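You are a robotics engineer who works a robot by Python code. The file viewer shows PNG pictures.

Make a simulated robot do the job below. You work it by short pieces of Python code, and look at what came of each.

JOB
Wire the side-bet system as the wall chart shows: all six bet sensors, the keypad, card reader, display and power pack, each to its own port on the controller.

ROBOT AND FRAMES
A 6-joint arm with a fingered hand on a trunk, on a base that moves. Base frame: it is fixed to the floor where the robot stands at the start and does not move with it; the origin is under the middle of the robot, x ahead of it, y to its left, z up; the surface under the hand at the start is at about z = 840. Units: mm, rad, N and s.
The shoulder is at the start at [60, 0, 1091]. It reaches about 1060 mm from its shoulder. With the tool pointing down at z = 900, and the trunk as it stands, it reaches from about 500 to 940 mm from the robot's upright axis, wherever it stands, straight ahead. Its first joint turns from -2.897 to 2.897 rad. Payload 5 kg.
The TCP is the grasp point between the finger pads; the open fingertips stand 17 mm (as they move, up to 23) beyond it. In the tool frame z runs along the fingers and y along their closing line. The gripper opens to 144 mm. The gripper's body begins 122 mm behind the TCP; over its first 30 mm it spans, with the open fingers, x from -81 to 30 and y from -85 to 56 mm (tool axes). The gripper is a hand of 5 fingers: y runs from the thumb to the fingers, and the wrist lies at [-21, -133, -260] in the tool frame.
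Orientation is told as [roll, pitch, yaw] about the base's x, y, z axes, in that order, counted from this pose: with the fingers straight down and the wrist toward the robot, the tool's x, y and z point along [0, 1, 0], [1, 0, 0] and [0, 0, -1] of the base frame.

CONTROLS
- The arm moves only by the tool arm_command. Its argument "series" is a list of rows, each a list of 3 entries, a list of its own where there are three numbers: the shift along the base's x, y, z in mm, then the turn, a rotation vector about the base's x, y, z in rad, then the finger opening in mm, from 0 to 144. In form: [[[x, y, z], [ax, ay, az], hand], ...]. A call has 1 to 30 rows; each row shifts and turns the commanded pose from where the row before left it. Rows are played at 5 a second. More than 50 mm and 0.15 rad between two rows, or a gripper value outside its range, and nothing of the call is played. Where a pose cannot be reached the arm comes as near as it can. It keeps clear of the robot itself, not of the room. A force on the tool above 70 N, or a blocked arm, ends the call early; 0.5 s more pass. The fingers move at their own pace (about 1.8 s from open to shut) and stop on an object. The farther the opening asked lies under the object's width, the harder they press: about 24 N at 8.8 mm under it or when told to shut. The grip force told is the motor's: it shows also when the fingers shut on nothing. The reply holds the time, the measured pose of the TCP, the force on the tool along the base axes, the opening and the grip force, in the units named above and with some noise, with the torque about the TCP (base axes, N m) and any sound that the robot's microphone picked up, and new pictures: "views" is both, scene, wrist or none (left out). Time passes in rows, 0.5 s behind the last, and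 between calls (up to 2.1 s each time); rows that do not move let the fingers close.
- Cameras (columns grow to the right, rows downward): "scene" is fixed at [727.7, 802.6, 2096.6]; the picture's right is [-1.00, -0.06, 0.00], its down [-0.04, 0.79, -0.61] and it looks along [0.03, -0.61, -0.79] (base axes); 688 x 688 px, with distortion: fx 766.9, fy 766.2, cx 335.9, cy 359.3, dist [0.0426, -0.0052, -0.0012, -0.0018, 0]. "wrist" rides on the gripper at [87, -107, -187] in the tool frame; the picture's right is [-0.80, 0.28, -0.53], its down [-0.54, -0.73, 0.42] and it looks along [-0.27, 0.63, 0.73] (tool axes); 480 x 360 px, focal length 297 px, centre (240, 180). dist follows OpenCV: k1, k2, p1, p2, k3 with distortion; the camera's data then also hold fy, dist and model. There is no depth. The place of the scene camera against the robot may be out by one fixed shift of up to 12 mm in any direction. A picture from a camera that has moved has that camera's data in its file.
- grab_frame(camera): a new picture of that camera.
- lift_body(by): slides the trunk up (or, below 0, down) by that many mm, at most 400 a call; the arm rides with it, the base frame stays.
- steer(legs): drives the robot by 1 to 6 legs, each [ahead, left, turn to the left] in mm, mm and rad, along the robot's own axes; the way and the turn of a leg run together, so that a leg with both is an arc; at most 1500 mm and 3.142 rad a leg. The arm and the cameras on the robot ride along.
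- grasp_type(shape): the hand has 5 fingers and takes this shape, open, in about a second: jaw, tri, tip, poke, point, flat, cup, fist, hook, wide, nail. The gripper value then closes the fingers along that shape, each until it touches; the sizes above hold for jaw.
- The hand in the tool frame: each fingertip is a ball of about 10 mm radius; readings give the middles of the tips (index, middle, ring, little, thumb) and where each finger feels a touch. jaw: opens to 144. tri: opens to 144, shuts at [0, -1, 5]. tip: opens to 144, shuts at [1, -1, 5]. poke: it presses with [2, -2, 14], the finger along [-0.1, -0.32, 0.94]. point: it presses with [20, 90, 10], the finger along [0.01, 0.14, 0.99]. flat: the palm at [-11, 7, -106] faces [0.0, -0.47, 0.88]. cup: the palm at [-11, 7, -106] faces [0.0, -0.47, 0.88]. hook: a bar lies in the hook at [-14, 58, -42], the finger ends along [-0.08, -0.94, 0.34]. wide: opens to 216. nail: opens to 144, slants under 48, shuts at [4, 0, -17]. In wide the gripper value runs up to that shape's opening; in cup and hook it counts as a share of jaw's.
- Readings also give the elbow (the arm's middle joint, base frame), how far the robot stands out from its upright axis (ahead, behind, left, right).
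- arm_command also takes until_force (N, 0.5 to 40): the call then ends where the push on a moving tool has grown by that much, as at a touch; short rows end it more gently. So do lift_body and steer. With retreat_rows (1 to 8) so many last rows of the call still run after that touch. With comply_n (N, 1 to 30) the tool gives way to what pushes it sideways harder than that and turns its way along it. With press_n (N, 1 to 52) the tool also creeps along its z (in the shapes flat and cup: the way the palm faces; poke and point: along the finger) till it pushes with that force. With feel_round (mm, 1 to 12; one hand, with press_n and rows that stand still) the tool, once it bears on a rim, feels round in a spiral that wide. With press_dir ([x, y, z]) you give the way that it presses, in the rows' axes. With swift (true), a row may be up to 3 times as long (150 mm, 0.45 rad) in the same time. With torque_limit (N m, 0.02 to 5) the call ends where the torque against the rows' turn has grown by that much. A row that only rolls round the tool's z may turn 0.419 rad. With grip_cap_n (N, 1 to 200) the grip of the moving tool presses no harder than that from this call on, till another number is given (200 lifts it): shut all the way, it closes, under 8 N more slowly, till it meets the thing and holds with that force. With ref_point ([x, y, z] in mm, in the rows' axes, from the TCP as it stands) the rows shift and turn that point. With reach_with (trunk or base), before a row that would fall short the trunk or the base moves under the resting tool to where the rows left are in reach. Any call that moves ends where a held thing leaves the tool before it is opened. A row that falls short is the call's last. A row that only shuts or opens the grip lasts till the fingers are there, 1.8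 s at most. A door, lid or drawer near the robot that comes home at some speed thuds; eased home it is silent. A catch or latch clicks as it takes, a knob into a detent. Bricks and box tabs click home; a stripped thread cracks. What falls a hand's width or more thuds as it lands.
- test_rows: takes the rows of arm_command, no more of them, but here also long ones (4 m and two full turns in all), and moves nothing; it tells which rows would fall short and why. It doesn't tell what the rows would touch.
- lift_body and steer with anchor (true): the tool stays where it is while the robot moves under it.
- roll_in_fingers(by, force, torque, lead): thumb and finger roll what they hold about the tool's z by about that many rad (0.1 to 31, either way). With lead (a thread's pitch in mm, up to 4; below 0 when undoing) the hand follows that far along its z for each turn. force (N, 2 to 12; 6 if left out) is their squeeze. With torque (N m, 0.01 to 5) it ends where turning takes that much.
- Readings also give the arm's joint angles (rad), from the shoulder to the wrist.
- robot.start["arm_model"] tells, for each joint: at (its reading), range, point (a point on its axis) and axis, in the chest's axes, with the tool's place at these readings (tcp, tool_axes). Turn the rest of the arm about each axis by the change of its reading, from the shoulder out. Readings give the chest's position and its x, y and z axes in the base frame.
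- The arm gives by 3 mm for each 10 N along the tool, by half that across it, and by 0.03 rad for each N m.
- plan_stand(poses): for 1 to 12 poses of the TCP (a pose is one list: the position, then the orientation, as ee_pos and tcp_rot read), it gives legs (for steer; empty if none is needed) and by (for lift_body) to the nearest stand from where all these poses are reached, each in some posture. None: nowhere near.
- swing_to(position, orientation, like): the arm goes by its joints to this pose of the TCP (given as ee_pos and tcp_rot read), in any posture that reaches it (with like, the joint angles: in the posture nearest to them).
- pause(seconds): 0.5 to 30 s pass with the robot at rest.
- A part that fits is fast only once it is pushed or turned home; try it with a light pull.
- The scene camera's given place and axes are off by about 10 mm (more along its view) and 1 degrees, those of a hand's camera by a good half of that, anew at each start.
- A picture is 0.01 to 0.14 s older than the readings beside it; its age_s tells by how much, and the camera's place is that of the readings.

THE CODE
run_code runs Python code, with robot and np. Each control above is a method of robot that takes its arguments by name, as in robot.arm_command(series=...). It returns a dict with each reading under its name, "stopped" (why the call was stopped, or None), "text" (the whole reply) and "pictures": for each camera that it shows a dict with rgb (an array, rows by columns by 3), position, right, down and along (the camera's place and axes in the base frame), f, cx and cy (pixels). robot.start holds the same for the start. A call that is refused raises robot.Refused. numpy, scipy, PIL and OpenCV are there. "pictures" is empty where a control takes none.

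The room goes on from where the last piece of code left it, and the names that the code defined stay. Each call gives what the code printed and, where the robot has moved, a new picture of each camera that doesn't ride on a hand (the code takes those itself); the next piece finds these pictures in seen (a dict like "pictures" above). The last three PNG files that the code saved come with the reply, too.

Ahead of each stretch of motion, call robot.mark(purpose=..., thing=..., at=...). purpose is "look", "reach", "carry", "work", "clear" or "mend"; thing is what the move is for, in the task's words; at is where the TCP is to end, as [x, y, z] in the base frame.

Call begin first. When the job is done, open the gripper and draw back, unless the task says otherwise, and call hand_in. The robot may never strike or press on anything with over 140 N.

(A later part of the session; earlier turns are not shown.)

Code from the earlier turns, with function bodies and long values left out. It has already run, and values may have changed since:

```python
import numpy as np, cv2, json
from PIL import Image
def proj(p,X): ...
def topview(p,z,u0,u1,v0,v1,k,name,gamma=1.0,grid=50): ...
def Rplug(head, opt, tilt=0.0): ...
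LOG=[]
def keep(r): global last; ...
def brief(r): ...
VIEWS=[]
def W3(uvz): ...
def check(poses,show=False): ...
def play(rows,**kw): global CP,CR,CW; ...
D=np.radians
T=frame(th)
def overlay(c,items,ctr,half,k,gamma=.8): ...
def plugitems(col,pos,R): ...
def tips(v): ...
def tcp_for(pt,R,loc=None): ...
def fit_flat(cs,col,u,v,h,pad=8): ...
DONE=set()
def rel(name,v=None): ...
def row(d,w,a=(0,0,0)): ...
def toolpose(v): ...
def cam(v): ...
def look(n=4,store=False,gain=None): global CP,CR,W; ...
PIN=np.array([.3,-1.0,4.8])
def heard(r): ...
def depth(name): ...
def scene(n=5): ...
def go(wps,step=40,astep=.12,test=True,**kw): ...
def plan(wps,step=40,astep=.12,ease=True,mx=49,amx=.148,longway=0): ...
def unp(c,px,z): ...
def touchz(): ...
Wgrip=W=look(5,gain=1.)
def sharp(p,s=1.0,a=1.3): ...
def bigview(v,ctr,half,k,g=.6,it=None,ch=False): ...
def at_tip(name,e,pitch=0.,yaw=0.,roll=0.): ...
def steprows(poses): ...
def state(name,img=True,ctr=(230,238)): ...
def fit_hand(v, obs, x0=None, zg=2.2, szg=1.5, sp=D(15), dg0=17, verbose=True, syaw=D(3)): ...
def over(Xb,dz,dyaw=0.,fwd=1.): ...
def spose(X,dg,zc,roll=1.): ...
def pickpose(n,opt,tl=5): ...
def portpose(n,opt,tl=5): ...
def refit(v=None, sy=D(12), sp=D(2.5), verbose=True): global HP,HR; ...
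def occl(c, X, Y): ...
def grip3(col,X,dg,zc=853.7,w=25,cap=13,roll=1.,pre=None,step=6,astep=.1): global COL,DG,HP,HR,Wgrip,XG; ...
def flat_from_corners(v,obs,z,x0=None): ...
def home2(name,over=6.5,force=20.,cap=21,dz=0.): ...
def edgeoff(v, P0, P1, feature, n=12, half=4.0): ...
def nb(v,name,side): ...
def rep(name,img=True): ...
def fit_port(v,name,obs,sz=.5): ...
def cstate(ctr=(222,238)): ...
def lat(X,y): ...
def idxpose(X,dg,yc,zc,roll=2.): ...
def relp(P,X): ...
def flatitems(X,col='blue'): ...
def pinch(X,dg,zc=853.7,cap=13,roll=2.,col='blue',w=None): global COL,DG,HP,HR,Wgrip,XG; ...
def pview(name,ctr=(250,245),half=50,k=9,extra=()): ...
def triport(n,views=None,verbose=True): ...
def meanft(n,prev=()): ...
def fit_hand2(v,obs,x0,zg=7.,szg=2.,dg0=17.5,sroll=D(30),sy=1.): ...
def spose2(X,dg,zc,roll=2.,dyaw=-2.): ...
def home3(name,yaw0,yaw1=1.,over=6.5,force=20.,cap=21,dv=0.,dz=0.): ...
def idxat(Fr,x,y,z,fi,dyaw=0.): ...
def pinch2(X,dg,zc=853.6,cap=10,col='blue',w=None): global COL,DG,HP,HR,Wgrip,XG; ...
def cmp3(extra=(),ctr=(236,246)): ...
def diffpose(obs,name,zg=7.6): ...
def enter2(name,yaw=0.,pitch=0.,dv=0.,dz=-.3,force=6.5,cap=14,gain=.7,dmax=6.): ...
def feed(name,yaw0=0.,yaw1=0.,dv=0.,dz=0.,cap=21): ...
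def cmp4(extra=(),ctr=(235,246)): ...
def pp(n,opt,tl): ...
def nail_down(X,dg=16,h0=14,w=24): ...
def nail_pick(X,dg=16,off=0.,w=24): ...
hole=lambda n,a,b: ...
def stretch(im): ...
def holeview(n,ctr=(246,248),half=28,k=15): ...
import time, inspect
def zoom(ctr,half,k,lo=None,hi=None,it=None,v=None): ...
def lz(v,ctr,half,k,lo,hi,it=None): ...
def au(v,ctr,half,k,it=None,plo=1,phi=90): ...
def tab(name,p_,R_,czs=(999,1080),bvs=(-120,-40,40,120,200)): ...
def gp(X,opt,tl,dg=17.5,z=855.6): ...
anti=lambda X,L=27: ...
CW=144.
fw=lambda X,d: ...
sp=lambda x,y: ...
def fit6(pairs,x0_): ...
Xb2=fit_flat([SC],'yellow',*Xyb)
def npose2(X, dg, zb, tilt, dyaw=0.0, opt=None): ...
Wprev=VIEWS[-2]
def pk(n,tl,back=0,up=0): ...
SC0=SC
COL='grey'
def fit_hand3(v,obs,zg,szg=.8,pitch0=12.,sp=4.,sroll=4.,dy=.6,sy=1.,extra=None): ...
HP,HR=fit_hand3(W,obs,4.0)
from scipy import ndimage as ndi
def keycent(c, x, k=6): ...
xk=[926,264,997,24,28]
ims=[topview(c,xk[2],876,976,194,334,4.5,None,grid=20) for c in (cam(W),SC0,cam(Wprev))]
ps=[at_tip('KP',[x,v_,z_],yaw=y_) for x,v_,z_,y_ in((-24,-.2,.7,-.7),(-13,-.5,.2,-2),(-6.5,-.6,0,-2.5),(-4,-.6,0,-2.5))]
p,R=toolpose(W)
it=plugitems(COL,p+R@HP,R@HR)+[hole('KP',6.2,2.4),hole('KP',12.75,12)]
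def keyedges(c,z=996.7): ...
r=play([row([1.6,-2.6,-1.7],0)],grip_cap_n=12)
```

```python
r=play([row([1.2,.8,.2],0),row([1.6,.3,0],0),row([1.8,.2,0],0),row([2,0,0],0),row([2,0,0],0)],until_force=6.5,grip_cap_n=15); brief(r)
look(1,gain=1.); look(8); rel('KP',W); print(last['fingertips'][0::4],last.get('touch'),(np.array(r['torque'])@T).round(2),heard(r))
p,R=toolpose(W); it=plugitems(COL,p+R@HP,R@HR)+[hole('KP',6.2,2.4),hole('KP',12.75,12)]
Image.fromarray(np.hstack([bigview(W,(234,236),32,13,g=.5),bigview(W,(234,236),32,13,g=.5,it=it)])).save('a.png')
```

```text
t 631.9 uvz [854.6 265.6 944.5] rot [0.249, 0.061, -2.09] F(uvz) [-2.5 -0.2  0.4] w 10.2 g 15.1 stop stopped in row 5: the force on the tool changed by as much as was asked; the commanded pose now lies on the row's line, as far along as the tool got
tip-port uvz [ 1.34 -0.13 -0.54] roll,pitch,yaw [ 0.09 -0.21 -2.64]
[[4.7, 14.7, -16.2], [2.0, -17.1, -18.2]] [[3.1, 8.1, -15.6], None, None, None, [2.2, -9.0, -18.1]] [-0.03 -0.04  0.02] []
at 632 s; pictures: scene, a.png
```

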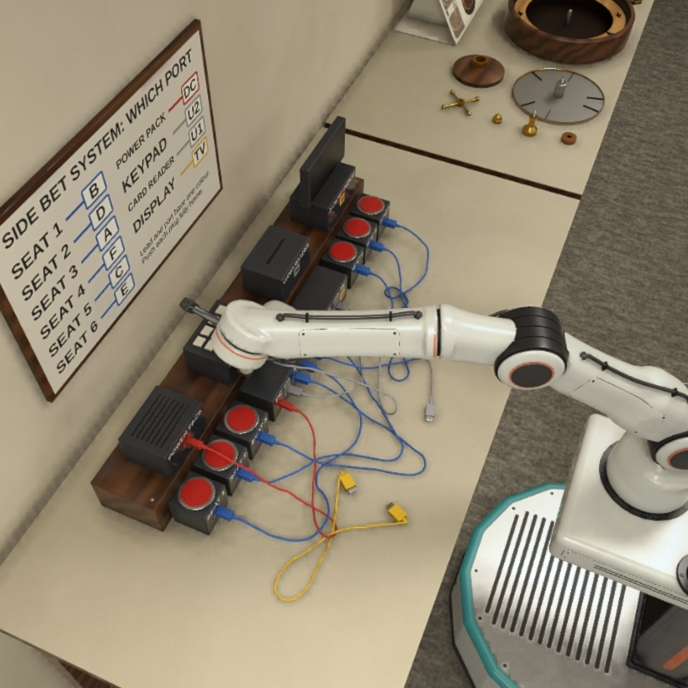

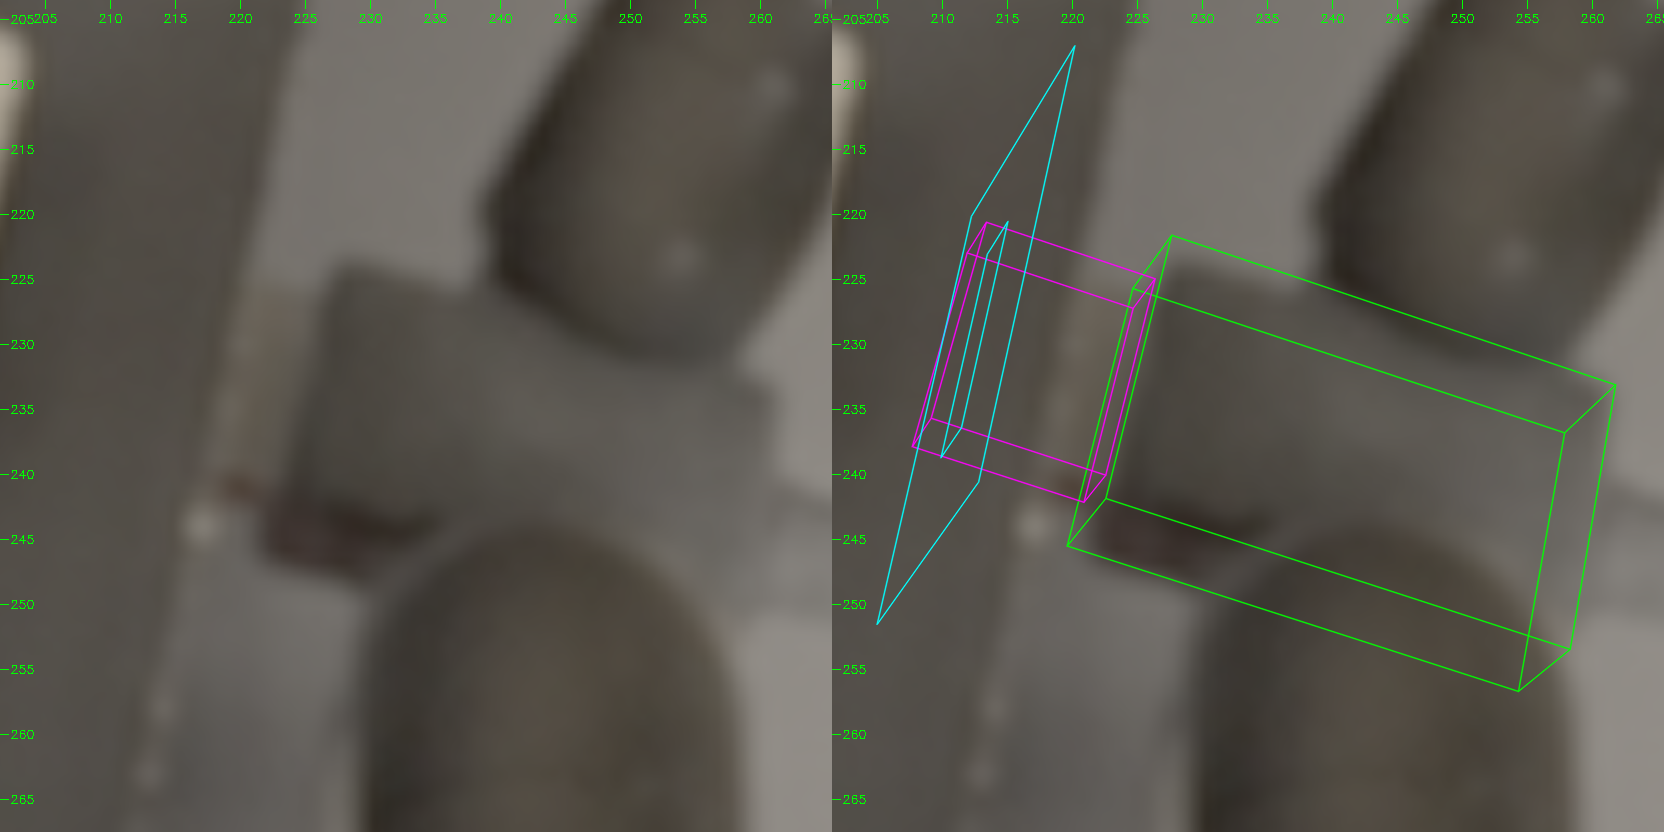

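```python
r=play([row([-1.2,-.3,1.0],0),row([-.3,-.3,1.0],0),row([1.6,0,0],0),row([1.8,0,0],0),row([2,0,0],0),row([2,0,0],0)],until_force=6.5,grip_cap_n=15); brief(r)
look(1,gain=1.); look(8); rel('KP',W); print(last['fingertips'][0::4],last.get('touch'),(np.array(r['torque'])@T).round(2),heard(r))
p,R=toolpose(W); it=plugitems(COL,p+R@HP,R@HR)+[hole('KP',6.2,2.4),hole('KP',12.75,12)]
Image.fromarray(np.hstack([bigview(W,(234,236),32,13,g=.5),bigview(W,(234,236),32,13,g=.5,it=it)])).save('a.png')
```

```text
t 633.8 uvz [857.6 264.  947.7] rot [0.249, 0.061, -2.09] F(uvz) [-2.8  0.3  0.3] w 10.6 g 15.0 stop stopped in row 6: the force on the tool changed by as much as was asked; the commanded pose now lies on the row's line, as far along as the tool got
tip-port uvz [ 4.28 -1.38  2.41] roll,pitch,yaw [ 0.08 -0.25 -2.63]
[[4.7, 14.7, -16.2], [2.0, -17.1, -18.2]] [[3.3, 7.8, -16.0], None, None, None, [2.9, -8.9, -17.9]] [-0.01 -0.07  0.01] []
at 634 s; pictures: scene, a.png
```

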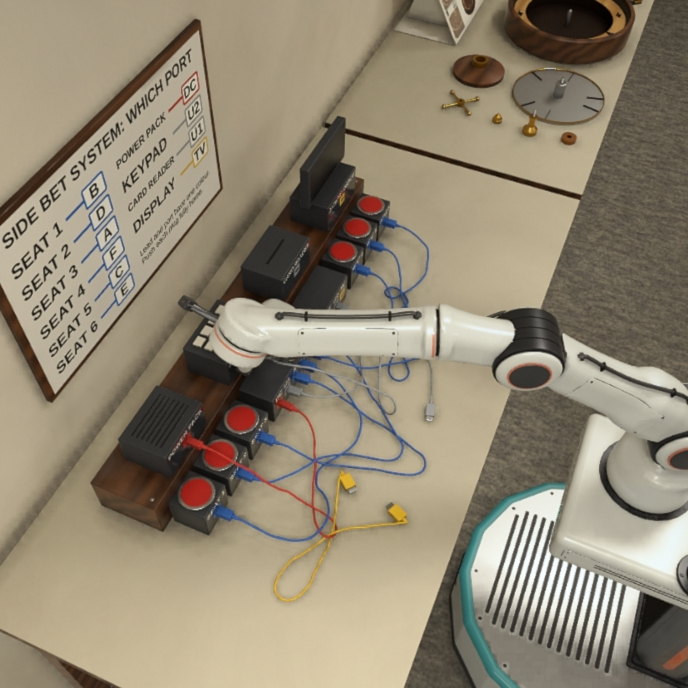

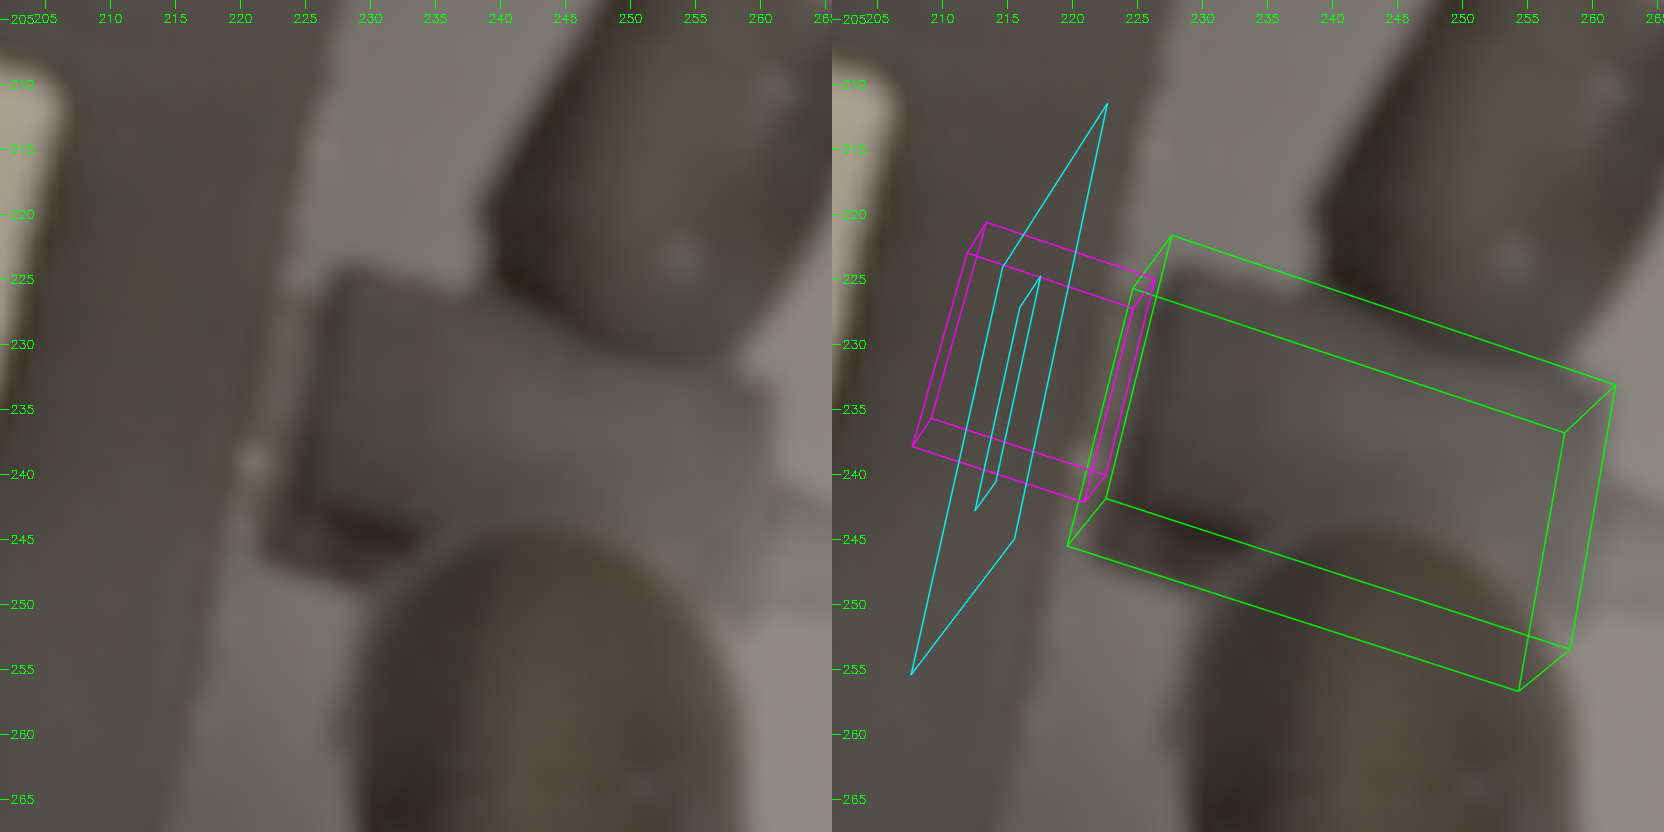

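```python
r,e=home3('KP',-2.6,-2.2,dv=-1.2,dz=2.0,over=7,force=20,cap=21); print('KP' in DONE,(np.array(r['torque'])@T).round(2),last.get('touch'))
p,R=toolpose(W); it=plugitems(COL,p+R@HP,R@HR)+[hole('KP',6.2,2.4),hole('KP',12.75,12)]
Image.fromarray(np.hstack([bigview(W,(234,236),32,13,g=.5),bigview(W,(234,236),32,13,g=.5,it=it)])).save('a.png')
```

```text
t 635.2 uvz [866.2 264.  946.7] rot [0.245, 0.058, -2.085] F(uvz) [-17.7  -0.6   0.8] w 10.5 g 21.3 stop None
depth [12.6 -0.7  2.7] ['heard: snap'] [[5.2, 14.6, -15.8], [0.9, -16.5, -19.2]] [array([864.6, 255.7, 963.8]), array([864.1, 273.3, 966.1])]
True [-0.   -0.31 -0.06] [[4.1, 7.9, -15.8], None, None, None, [1.2, -9.5, -17.9]]
at 635 s; pictures: scene, a.png
```

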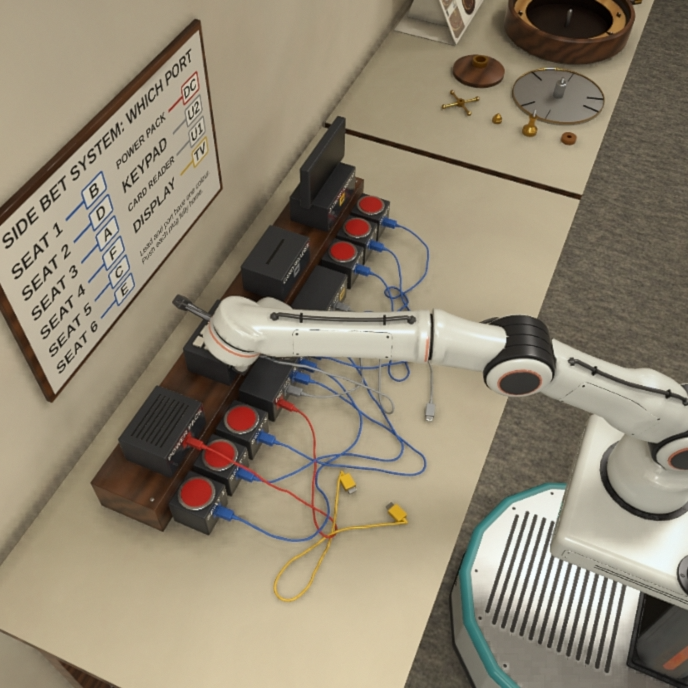

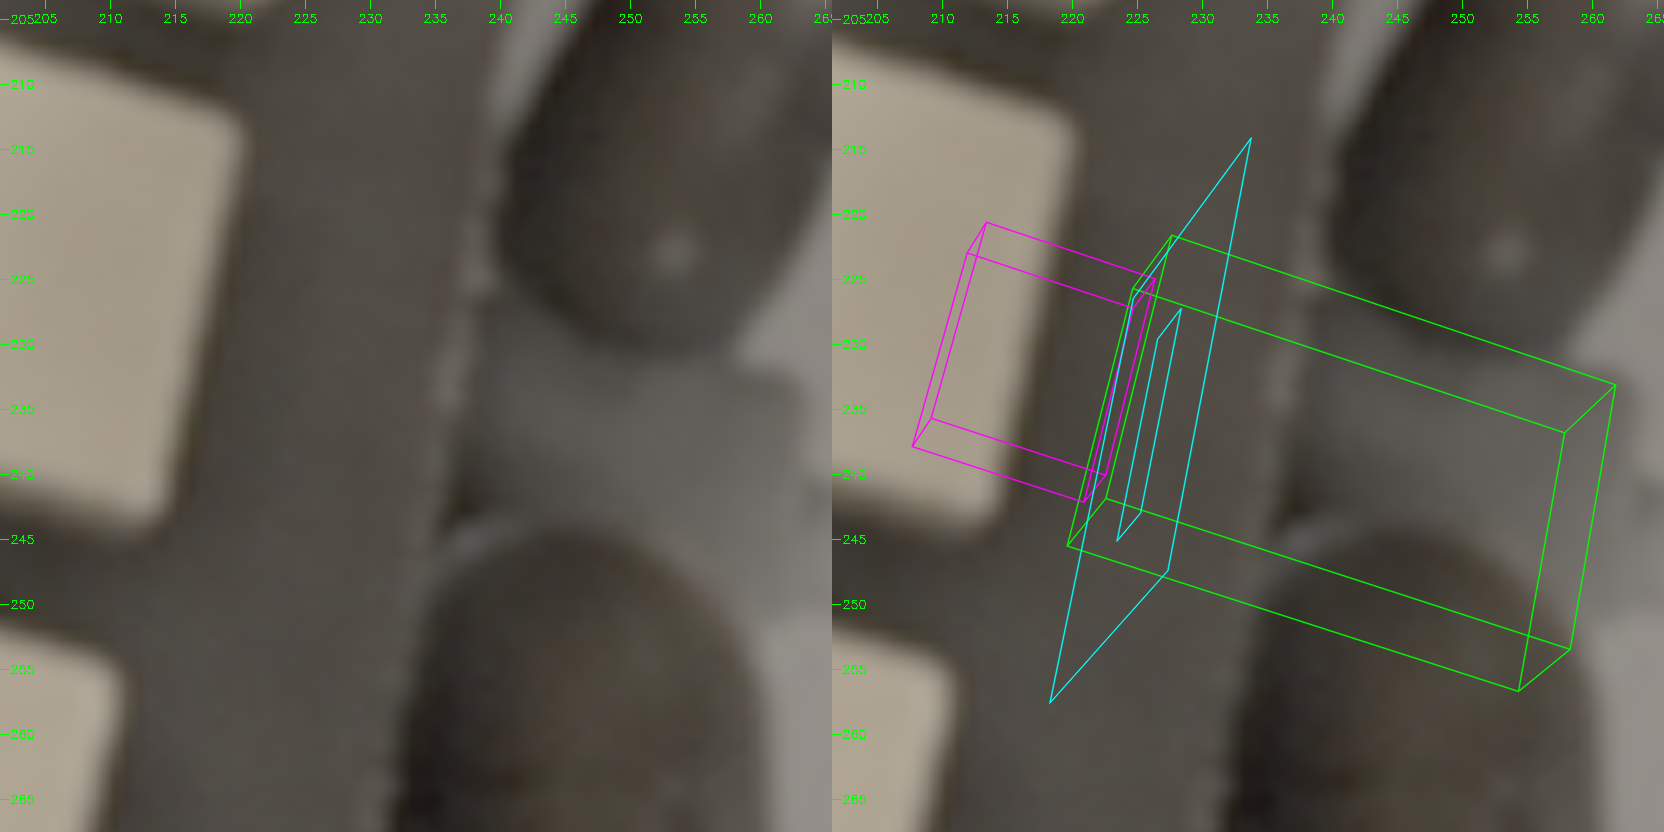

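```python
OPT='B'; TL=D(6)
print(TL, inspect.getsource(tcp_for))
Xyb=Xb2.copy()
ph,Rh=spose2(Xyb,17.5,912)
CPs,CRs,CWs=CP.copy(),CR.copy(),CW
q0=CP+T@np.array([-35,0,40.])
for via in [(W3([690,330,1000]),.5),(W3([640,300,1000]),.55),(W3([600,300,1000]),.6),(W3([700,250,1010]),.6)]:
    Rm=Rplug(D(153*via[1]),'A',D(4))
    rows,poses=plan([(q0,CR,30),(via[0],Rm,30),(ph,Rh,30)],40); w,j,q=check(poses); print(via[1],round(w,4),round(j,2),len(rows),q.round(2))
Rm=Rplug(D(80),'A',D(4)); rows,poses=plan([(q0,CR,30),(W3([640,300,1000]),Rm,30),(ph,Rh,30)],40); check(poses,True);
```

```text
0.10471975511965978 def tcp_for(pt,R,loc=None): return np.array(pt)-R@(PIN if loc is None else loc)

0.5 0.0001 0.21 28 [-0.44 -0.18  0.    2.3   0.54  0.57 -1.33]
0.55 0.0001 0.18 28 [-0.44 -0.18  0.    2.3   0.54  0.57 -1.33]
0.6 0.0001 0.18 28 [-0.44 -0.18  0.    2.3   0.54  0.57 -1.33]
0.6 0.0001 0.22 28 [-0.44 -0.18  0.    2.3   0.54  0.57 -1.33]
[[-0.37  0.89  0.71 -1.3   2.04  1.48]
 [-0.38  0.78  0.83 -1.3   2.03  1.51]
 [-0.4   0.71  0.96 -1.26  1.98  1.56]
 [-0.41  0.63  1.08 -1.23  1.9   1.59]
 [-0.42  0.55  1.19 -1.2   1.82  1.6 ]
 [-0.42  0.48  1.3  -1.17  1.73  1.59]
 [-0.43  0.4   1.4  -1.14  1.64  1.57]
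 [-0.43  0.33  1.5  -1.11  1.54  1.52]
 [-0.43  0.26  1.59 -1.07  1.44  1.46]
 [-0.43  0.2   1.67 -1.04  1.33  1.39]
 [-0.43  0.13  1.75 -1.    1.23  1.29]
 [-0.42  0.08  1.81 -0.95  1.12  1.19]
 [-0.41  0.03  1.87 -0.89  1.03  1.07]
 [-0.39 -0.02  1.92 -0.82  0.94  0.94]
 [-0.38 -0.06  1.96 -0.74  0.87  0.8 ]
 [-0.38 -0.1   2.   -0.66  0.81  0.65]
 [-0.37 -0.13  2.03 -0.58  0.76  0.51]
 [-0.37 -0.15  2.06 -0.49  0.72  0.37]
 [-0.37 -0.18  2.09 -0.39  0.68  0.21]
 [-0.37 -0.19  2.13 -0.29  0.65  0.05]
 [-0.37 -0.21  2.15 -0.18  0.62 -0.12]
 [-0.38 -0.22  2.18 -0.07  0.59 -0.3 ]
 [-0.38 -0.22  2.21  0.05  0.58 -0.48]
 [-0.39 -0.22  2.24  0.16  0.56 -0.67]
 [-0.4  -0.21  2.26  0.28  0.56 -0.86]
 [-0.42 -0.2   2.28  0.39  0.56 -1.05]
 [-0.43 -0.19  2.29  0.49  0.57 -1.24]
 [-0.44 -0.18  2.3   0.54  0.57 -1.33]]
at 635 s; pictures: none, as the robot has not moved
```

```python
robot.mark(purpose='clear',thing='keypad lead plug in the keypad',at=q0.tolist())
r=play([row([-5.5,0,0],0),row([0,0,0],30)],grip_cap_n=15); brief(r); print(r.get('touch')); look(1,gain=1.)
q0=CP+T@np.array([-22,0,42.])
robot.mark(purpose='reach',thing='display lead, near plug',at=spose2(Xyb,17.5,853.5)[0].tolist())
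ph,Rh=spose2(Xyb,17.5,905)
r=go([(CP+T@np.array([-4,0,16.]),CR,30),(q0,CR,30),(W3([640,300,1000]),Rm,30),(ph,Rh,60)],40)
keep(robot.grasp_type(shape='tip')); CW=144.
look(1,gain=1.); look(6,store=True); SC=scene(8)
Xw=fit_flat([cam(W)],'yellow',*Xyb); print(Xw[:2].round(1),np.degrees(Xw[2]).round(1))
c_=proj(cam(W),W3([Xw[0]-12,Xw[1]+8,846]))
Image.fromarray(np.hstack([bigview(W,c_,44,10,g=.7),bigview(W,c_,44,10,g=.7,it=flatitems(Xw,'yellow'))])).save('a.png')
Image.fromarray(W['rgb'].astype(np.uint8)).resize((960,720),Image.LANCZOS).save('b.png')
```

```text
t 637.1 uvz [862.8 263.  945.1] rot [0.241, 0.054, -2.08] F(uvz) [-0.4  0.7 -0.5] w 29.9 g 0.0 stop None
None
t 643.9 uvz [514.9 405.7 909.7] rot [-0.099, -0.031, 0.705] F(uvz) [-0.6  0.1 -0.5] w 59.5 g 0.0 stop None
[530.9 396.1] -26.2
at 645 s; pictures: scene, a.png, b.png
```

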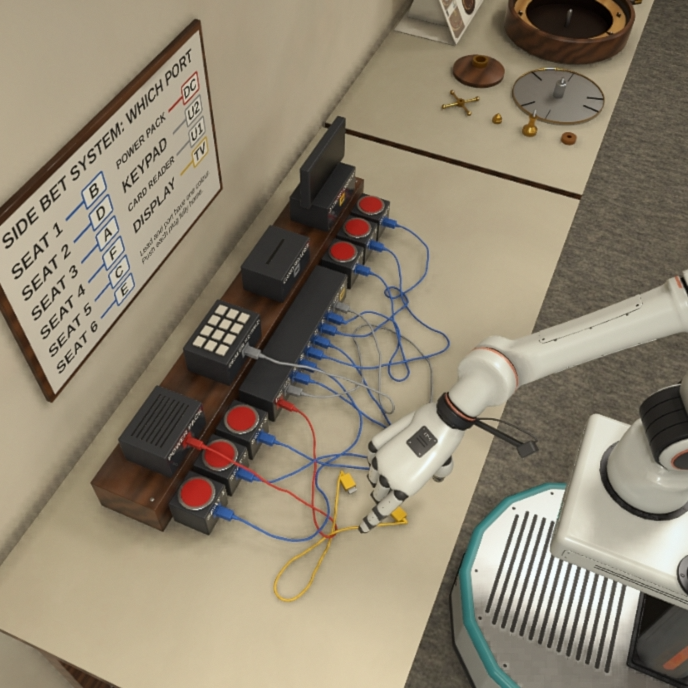

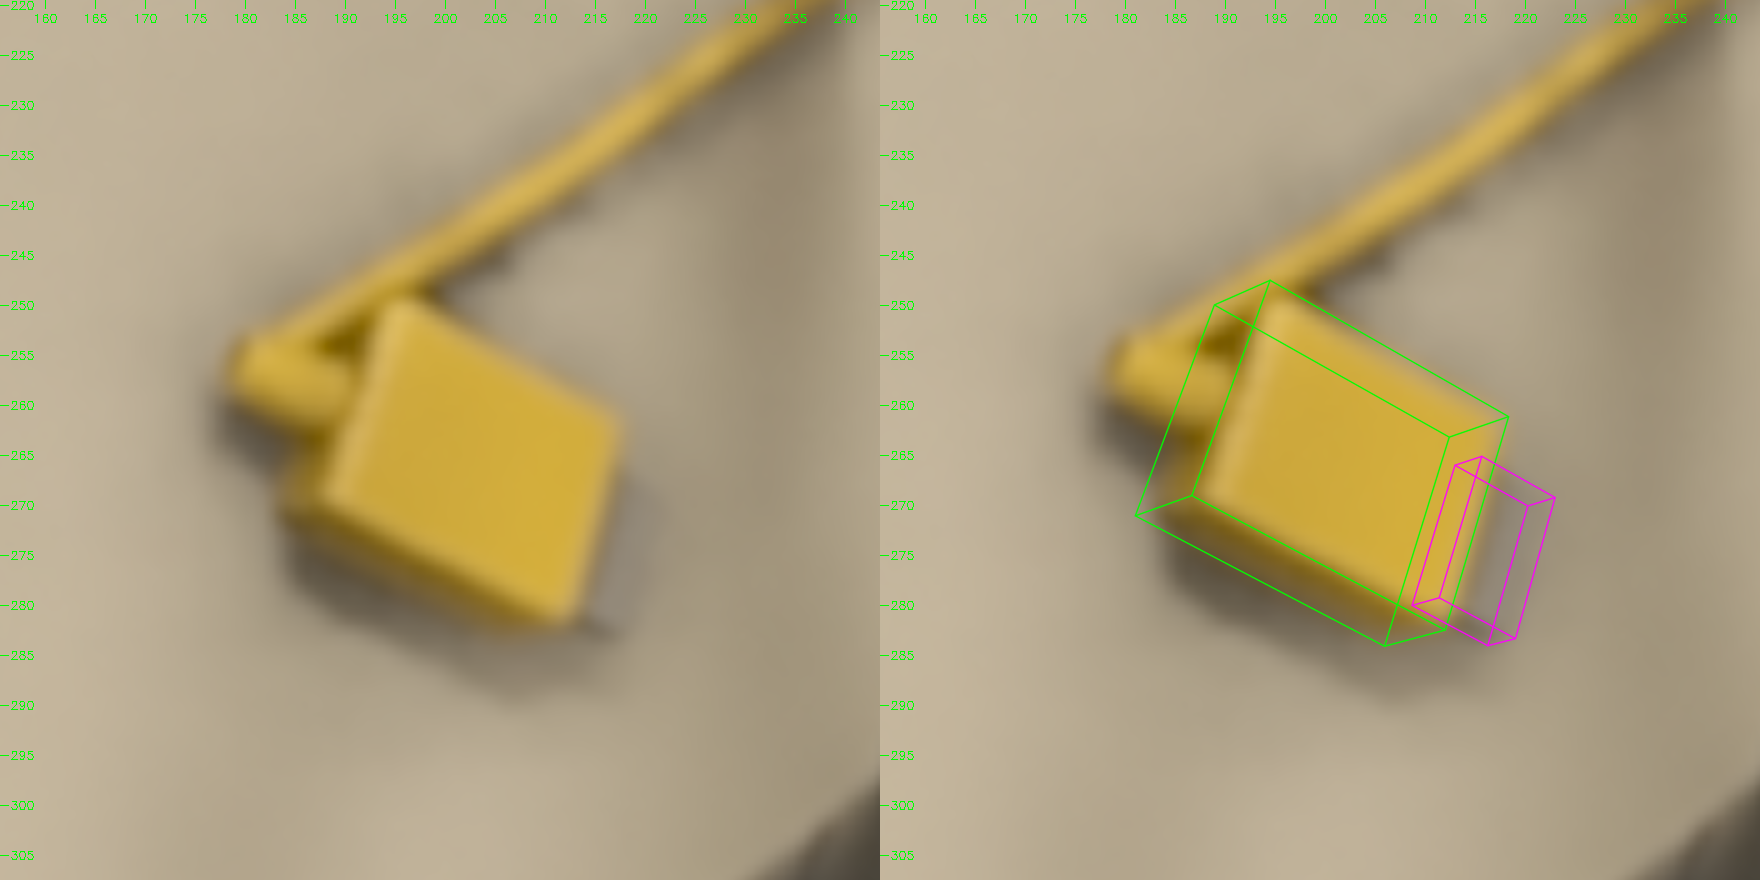

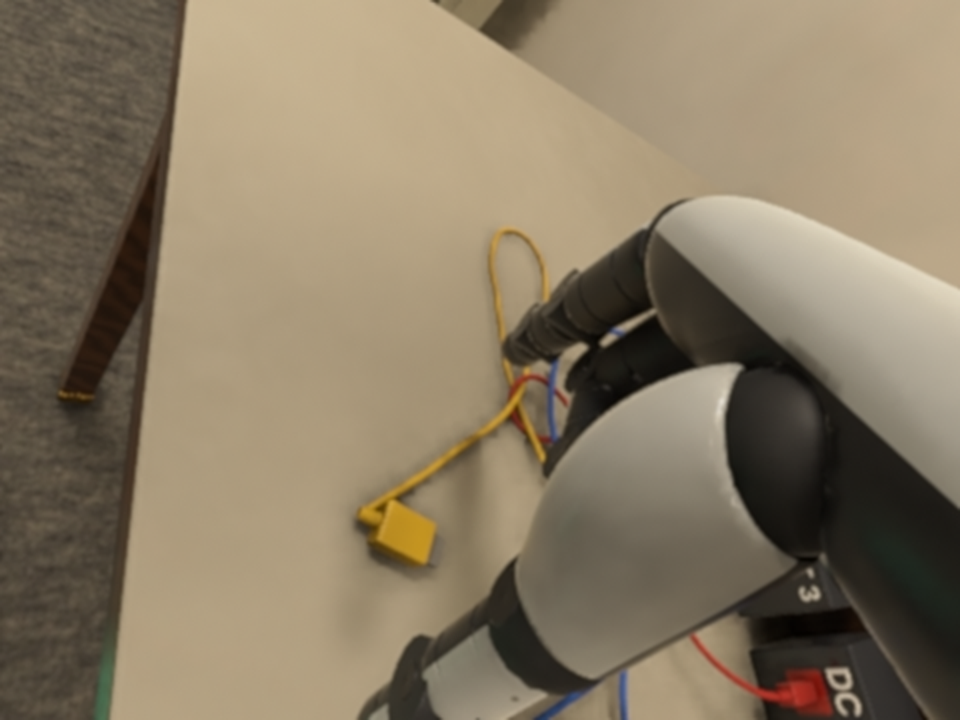

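```python
c=cam(W)
for q in [(183,254),(197,246.5),(205,241),(215,235),(225,227.5),(235,221)]:
    print(relp(W3(unp(c,q,843))[None],Xw).tolist())
print(PIN)
for l in LOG:
    if l.get('shape')=='tip' and 24<l['gripper_width']<36 and l['time']>400: print(l['time'],l['gripper_width'],l['fingertips'][0::4])
```

```text
[[-32.7, 3.6, 843.0]]
[[-22.2, 16.9, 843.0]]
[[-16.0, 26.1, 843.0]]
[[-7.6, 37.6, 843.0]]
[[0.9, 51.5, 843.0]]
[[10.5, 65.4, 843.0]]
[ 0.3 -1.   4.8]
407.1 27.6 [[0.9, 22.8, 5.6], [-0.4, -26.5, 3.7]]
434.6 24.2 [[1.0, 21.1, 4.6], [0.6, -23.2, 3.8]]
450.7 26.6 [[1.2, 22.0, 4.7], [-0.4, -23.0, 4.6]]
452.0 26.6 [[1.2, 22.0, 4.7], [-0.4, -23.0, 4.6]]
563.6 30.4 [[1.5, 23.5, 6.7], [0.0, -29.5, 4.3]]
at 645 s; pictures: none, as the robot has not moved
```

```python
Xg1=fit_flat([SC],'grey',520,192,D(110)); print(Xg1[:2].round(1),np.degrees(Xg1[2]).round(1))
Image.fromarray(np.hstack([topview(SC,845,440,700,40,300,3,None,grid=50),overlay(SC,flatitems(Xg1,'grey'),proj(SC,W3([Xg1[0],Xg1[1]-10,845])),26,15,.8)])).save('c.png')
X1=lat(Xw,-1.3); pg,Rg=spose2(X1,10.5,866)
rows,_=plan([(pg,Rg,28)],5,ease=True)
for rw in rows: rw[2]=28.
r=play(rows); brief(r); look(1,gain=1.); look(6)
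print(relp(tips(W),Xw).tolist(),last['fingertips'][0::4])
Image.fromarray(np.hstack([bigview(W,(232,243),44,10,g=.6),bigview(W,(232,243),44,10,g=.6,it=flatitems(Xw,'yellow'))])).save('a.png')
```

```text
[552.1 319. ] 92.3
t 647.4 uvz [522.2 399.9 871. ] rot [-0.106, -0.036, 0.73] F(uvz) [ 0.5 -0.1  0.5] w 29.8 g 0.1 stop None
[[-8.9, 17.5, 866.9], [-9.9, -26.1, 865.8]] [[0.6, 18.4, 4.7], [0.3, -25.2, 4.2]]
at 647 s; pictures: scene, c.png, a.png
```

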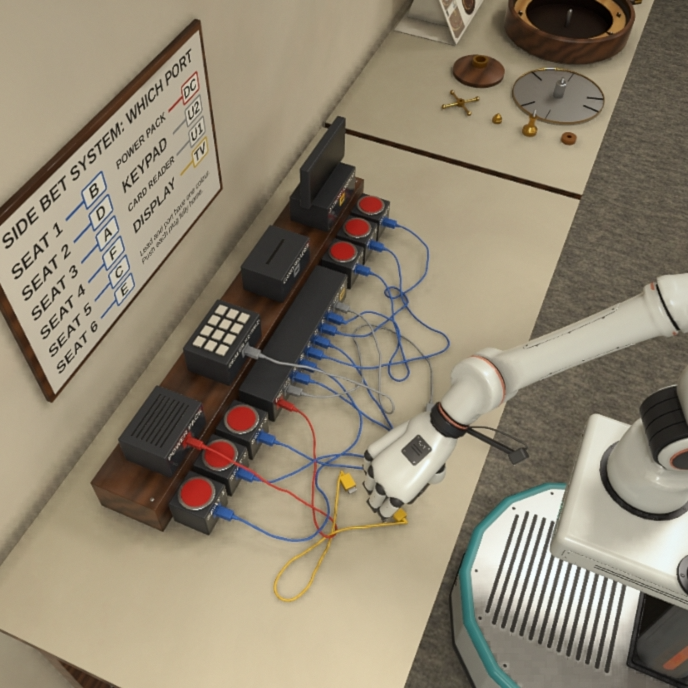

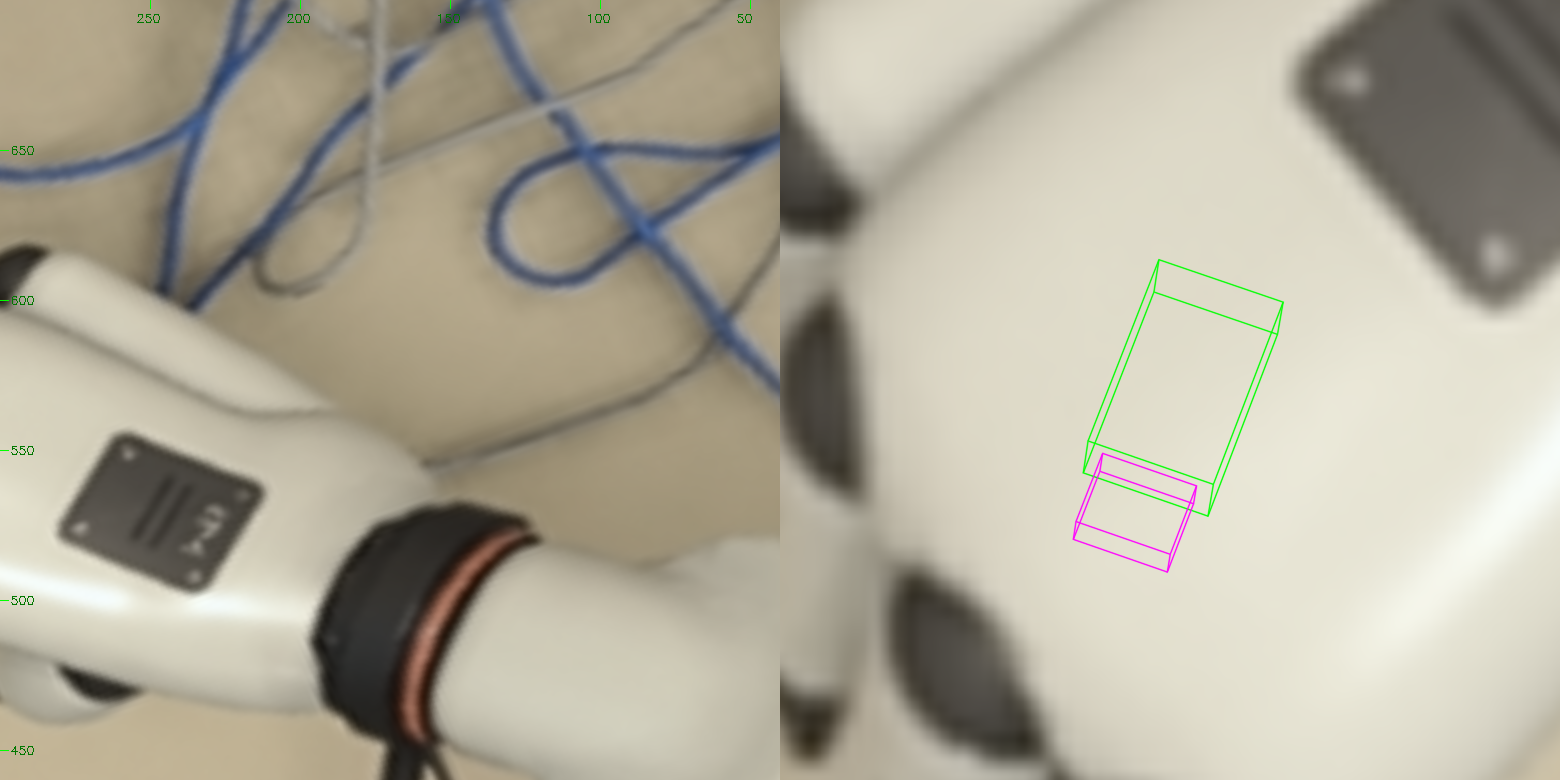

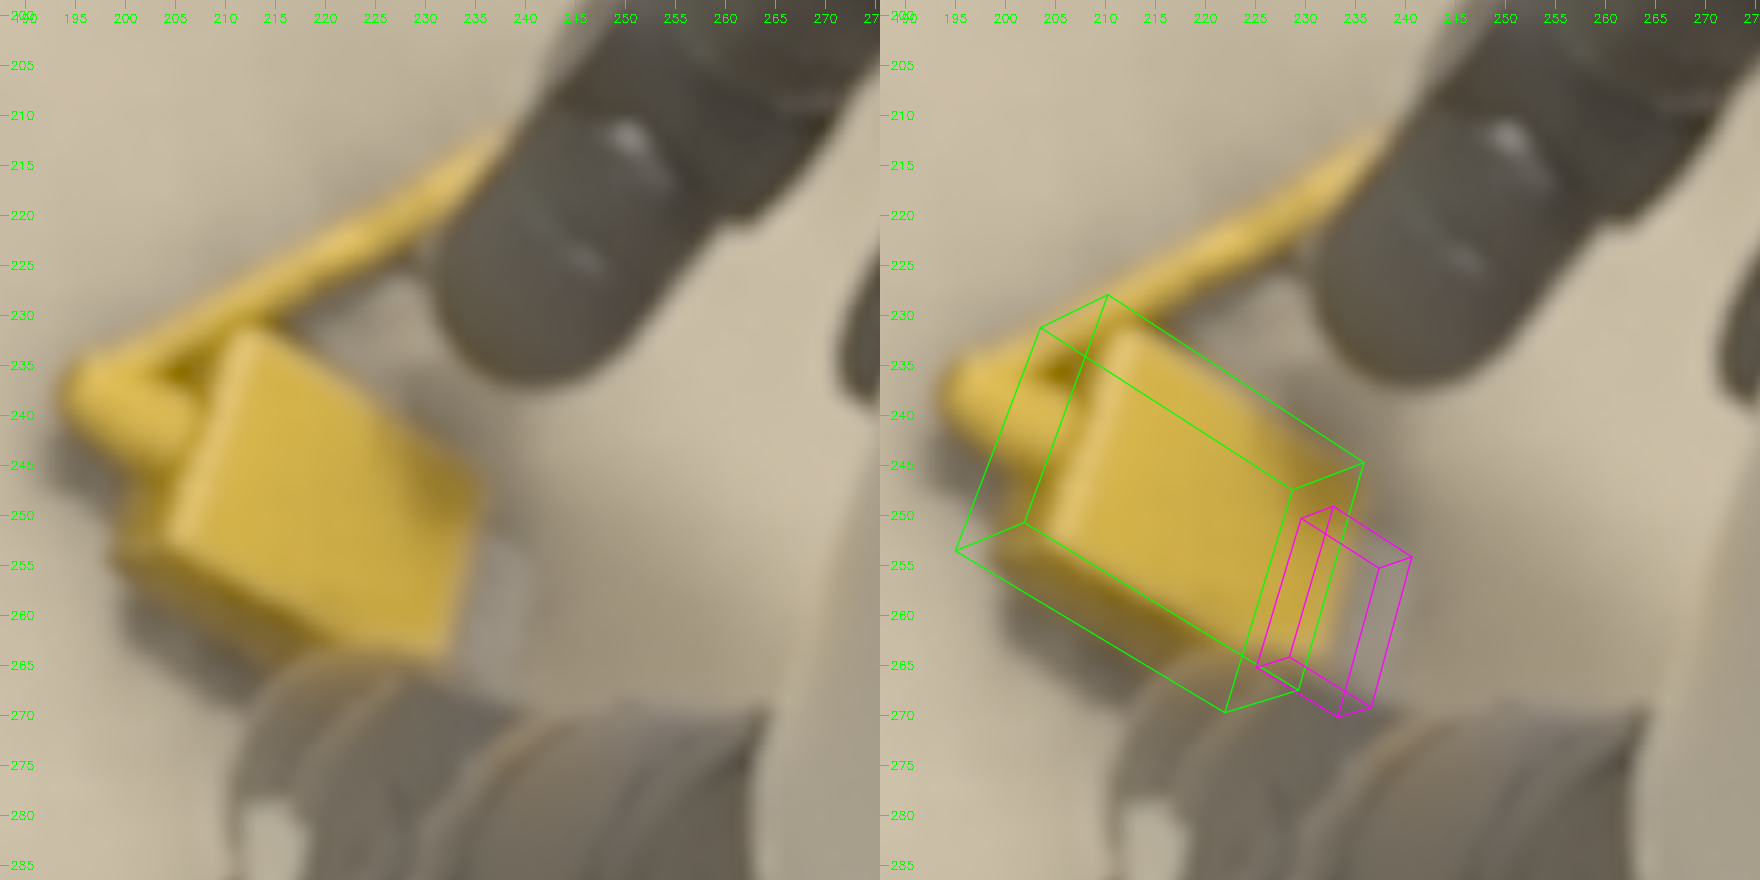

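```python
Xc=fit_flat([cam(W)],'yellow',*Xw); print(Xc[:2].round(1),np.degrees(Xc[2]).round(1),relp(tips(W),Xc).tolist())
l_=np.array([-np.sin(Xw[2]),np.cos(Xw[2]),0]); f_=np.array([np.cos(Xw[2]),np.sin(Xw[2]),0])
r=play([row(l_*2.8-f_*.5+[0,0,-3],28),row([0,0,-5],28),row([0,0,-3],28),row([0,0,-1.8],28)]); brief(r); look(1,gain=1.); look(4)
print(relp(tips(W),Xc).tolist(),touchz())
Image.fromarray(np.hstack([bigview(W,(236,243),40,11,g=.6),bigview(W,(236,243),40,11,g=.6,it=flatitems(Xc,'yellow'))])).save('a.png')
```

```text
[526.4 393.9] -43.7 [[-12.0, 18.7, 866.9], [0.2, -23.1, 865.8]]
t 648.6 uvz [523.4 404.5 859.8] rot [-0.106, -0.034, 0.729] F(uvz) [-1.9 -1.2  5. ] w 28.6 g 0.0 stop None
[[-14.9, 26.9, 854.4], [-2.8, -19.3, 854.3]] [array([505.8, 380.5, 839.6])]
at 649 s; pictures: scene, a.png
```

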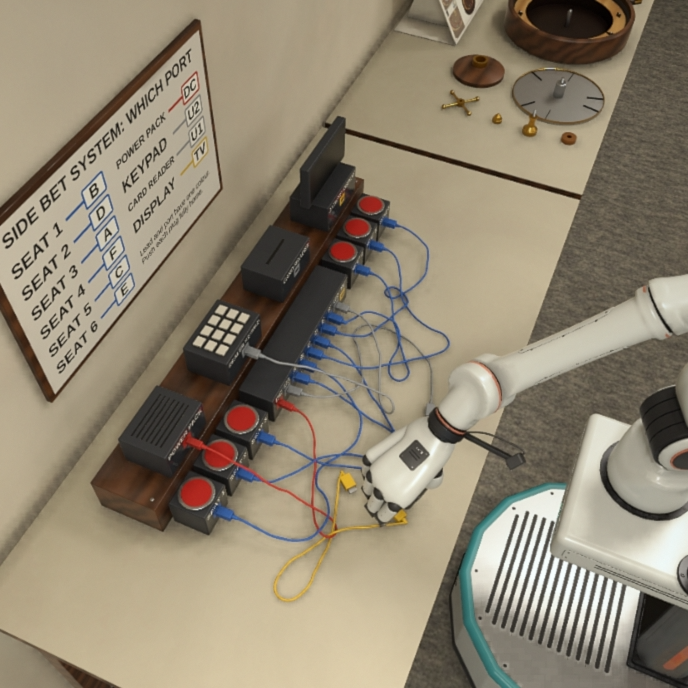

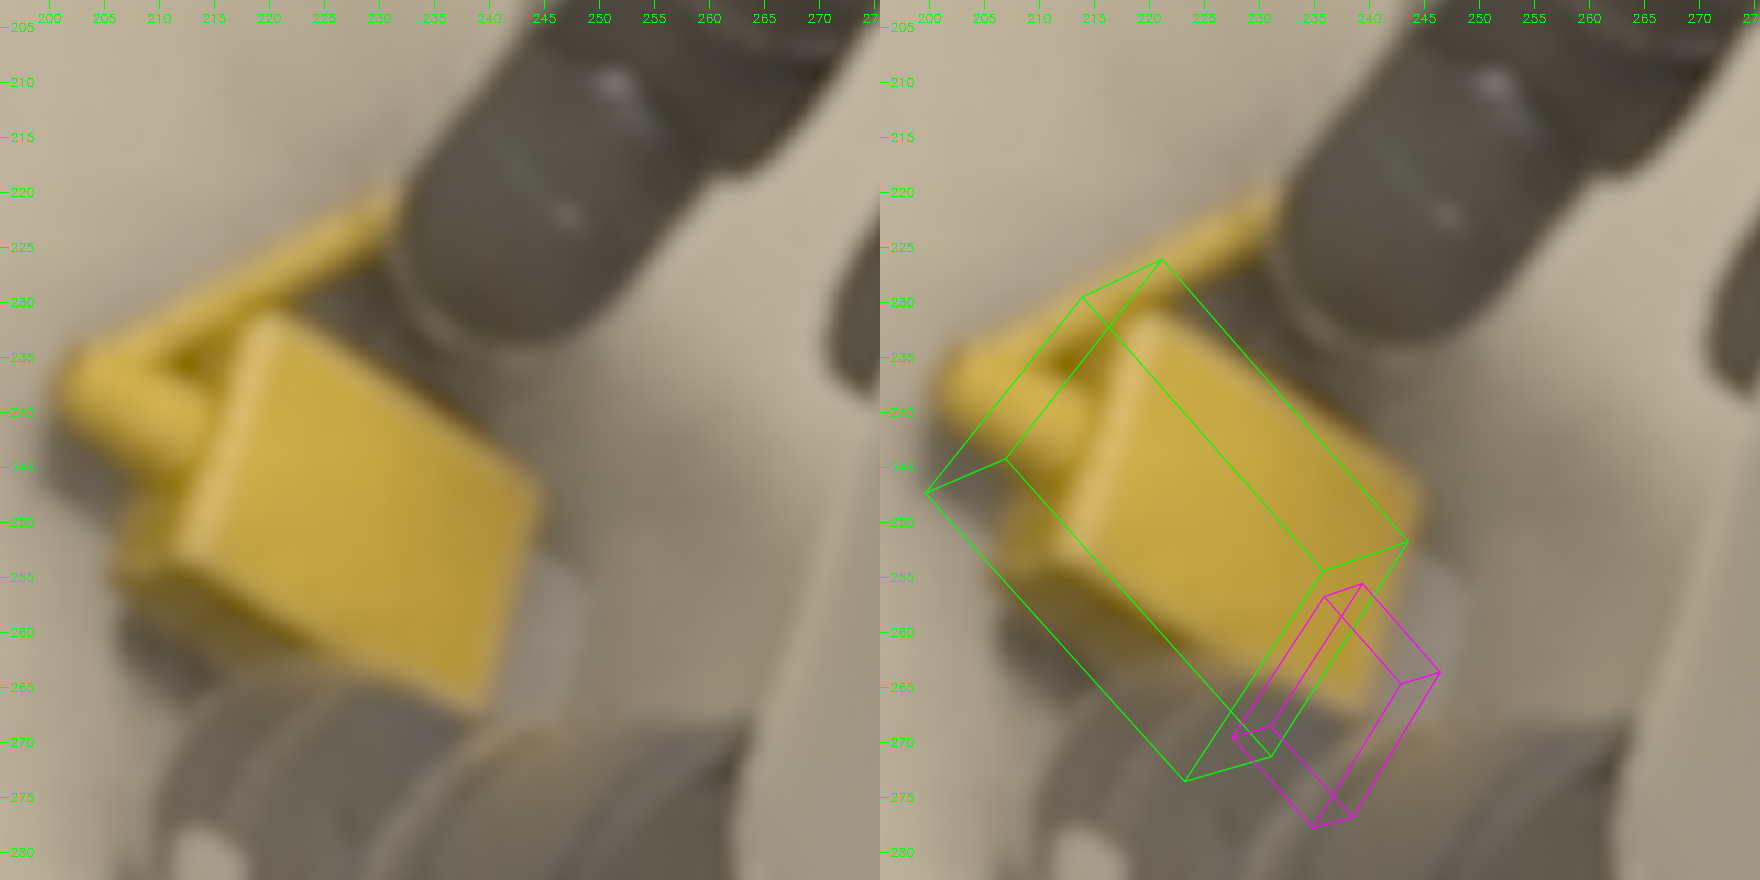

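```python
COL='yellow'; DG=10
r=play([row([0,0,1.1],24),row([0,0,0],0)],grip_cap_n=9); brief(r)
if r['grip_force']<4: r=play([row([0,0,0],0)],grip_cap_n=9); brief(r)
look(1,gain=1.); Wgrip=look(6,store=True); print(relp(tips(W),Xw).tolist(),touchz(),last['fingertips'][0::4],last.get('touch'))
Image.fromarray(np.hstack([bigview(W,(232,245),36,12,g=.6),bigview(W,(232,245),36,12,g=.6,it=flatitems(Xw,'yellow'))])).save('a.png')
```

```text
t 649.6 uvz [522.3 403.  859.1] rot [-0.108, -0.035, 0.729] F(uvz) [0.8 0.3 0.7] w 23.2 g 8.9 stop None
[[-11.8, 20.9, 854.1], [-11.1, -15.5, 855.1]] [array([527.5, 412.4, 852.2]), array([517.4, 393.7, 852.6])] [[2.2, 18.2, 4.9], [0.3, -18.2, 2.8]] [[0.6, 10.4, 6.7], None, None, None, [0.7, -10.9, 5.6]]
at 650 s; pictures: scene, a.png
```

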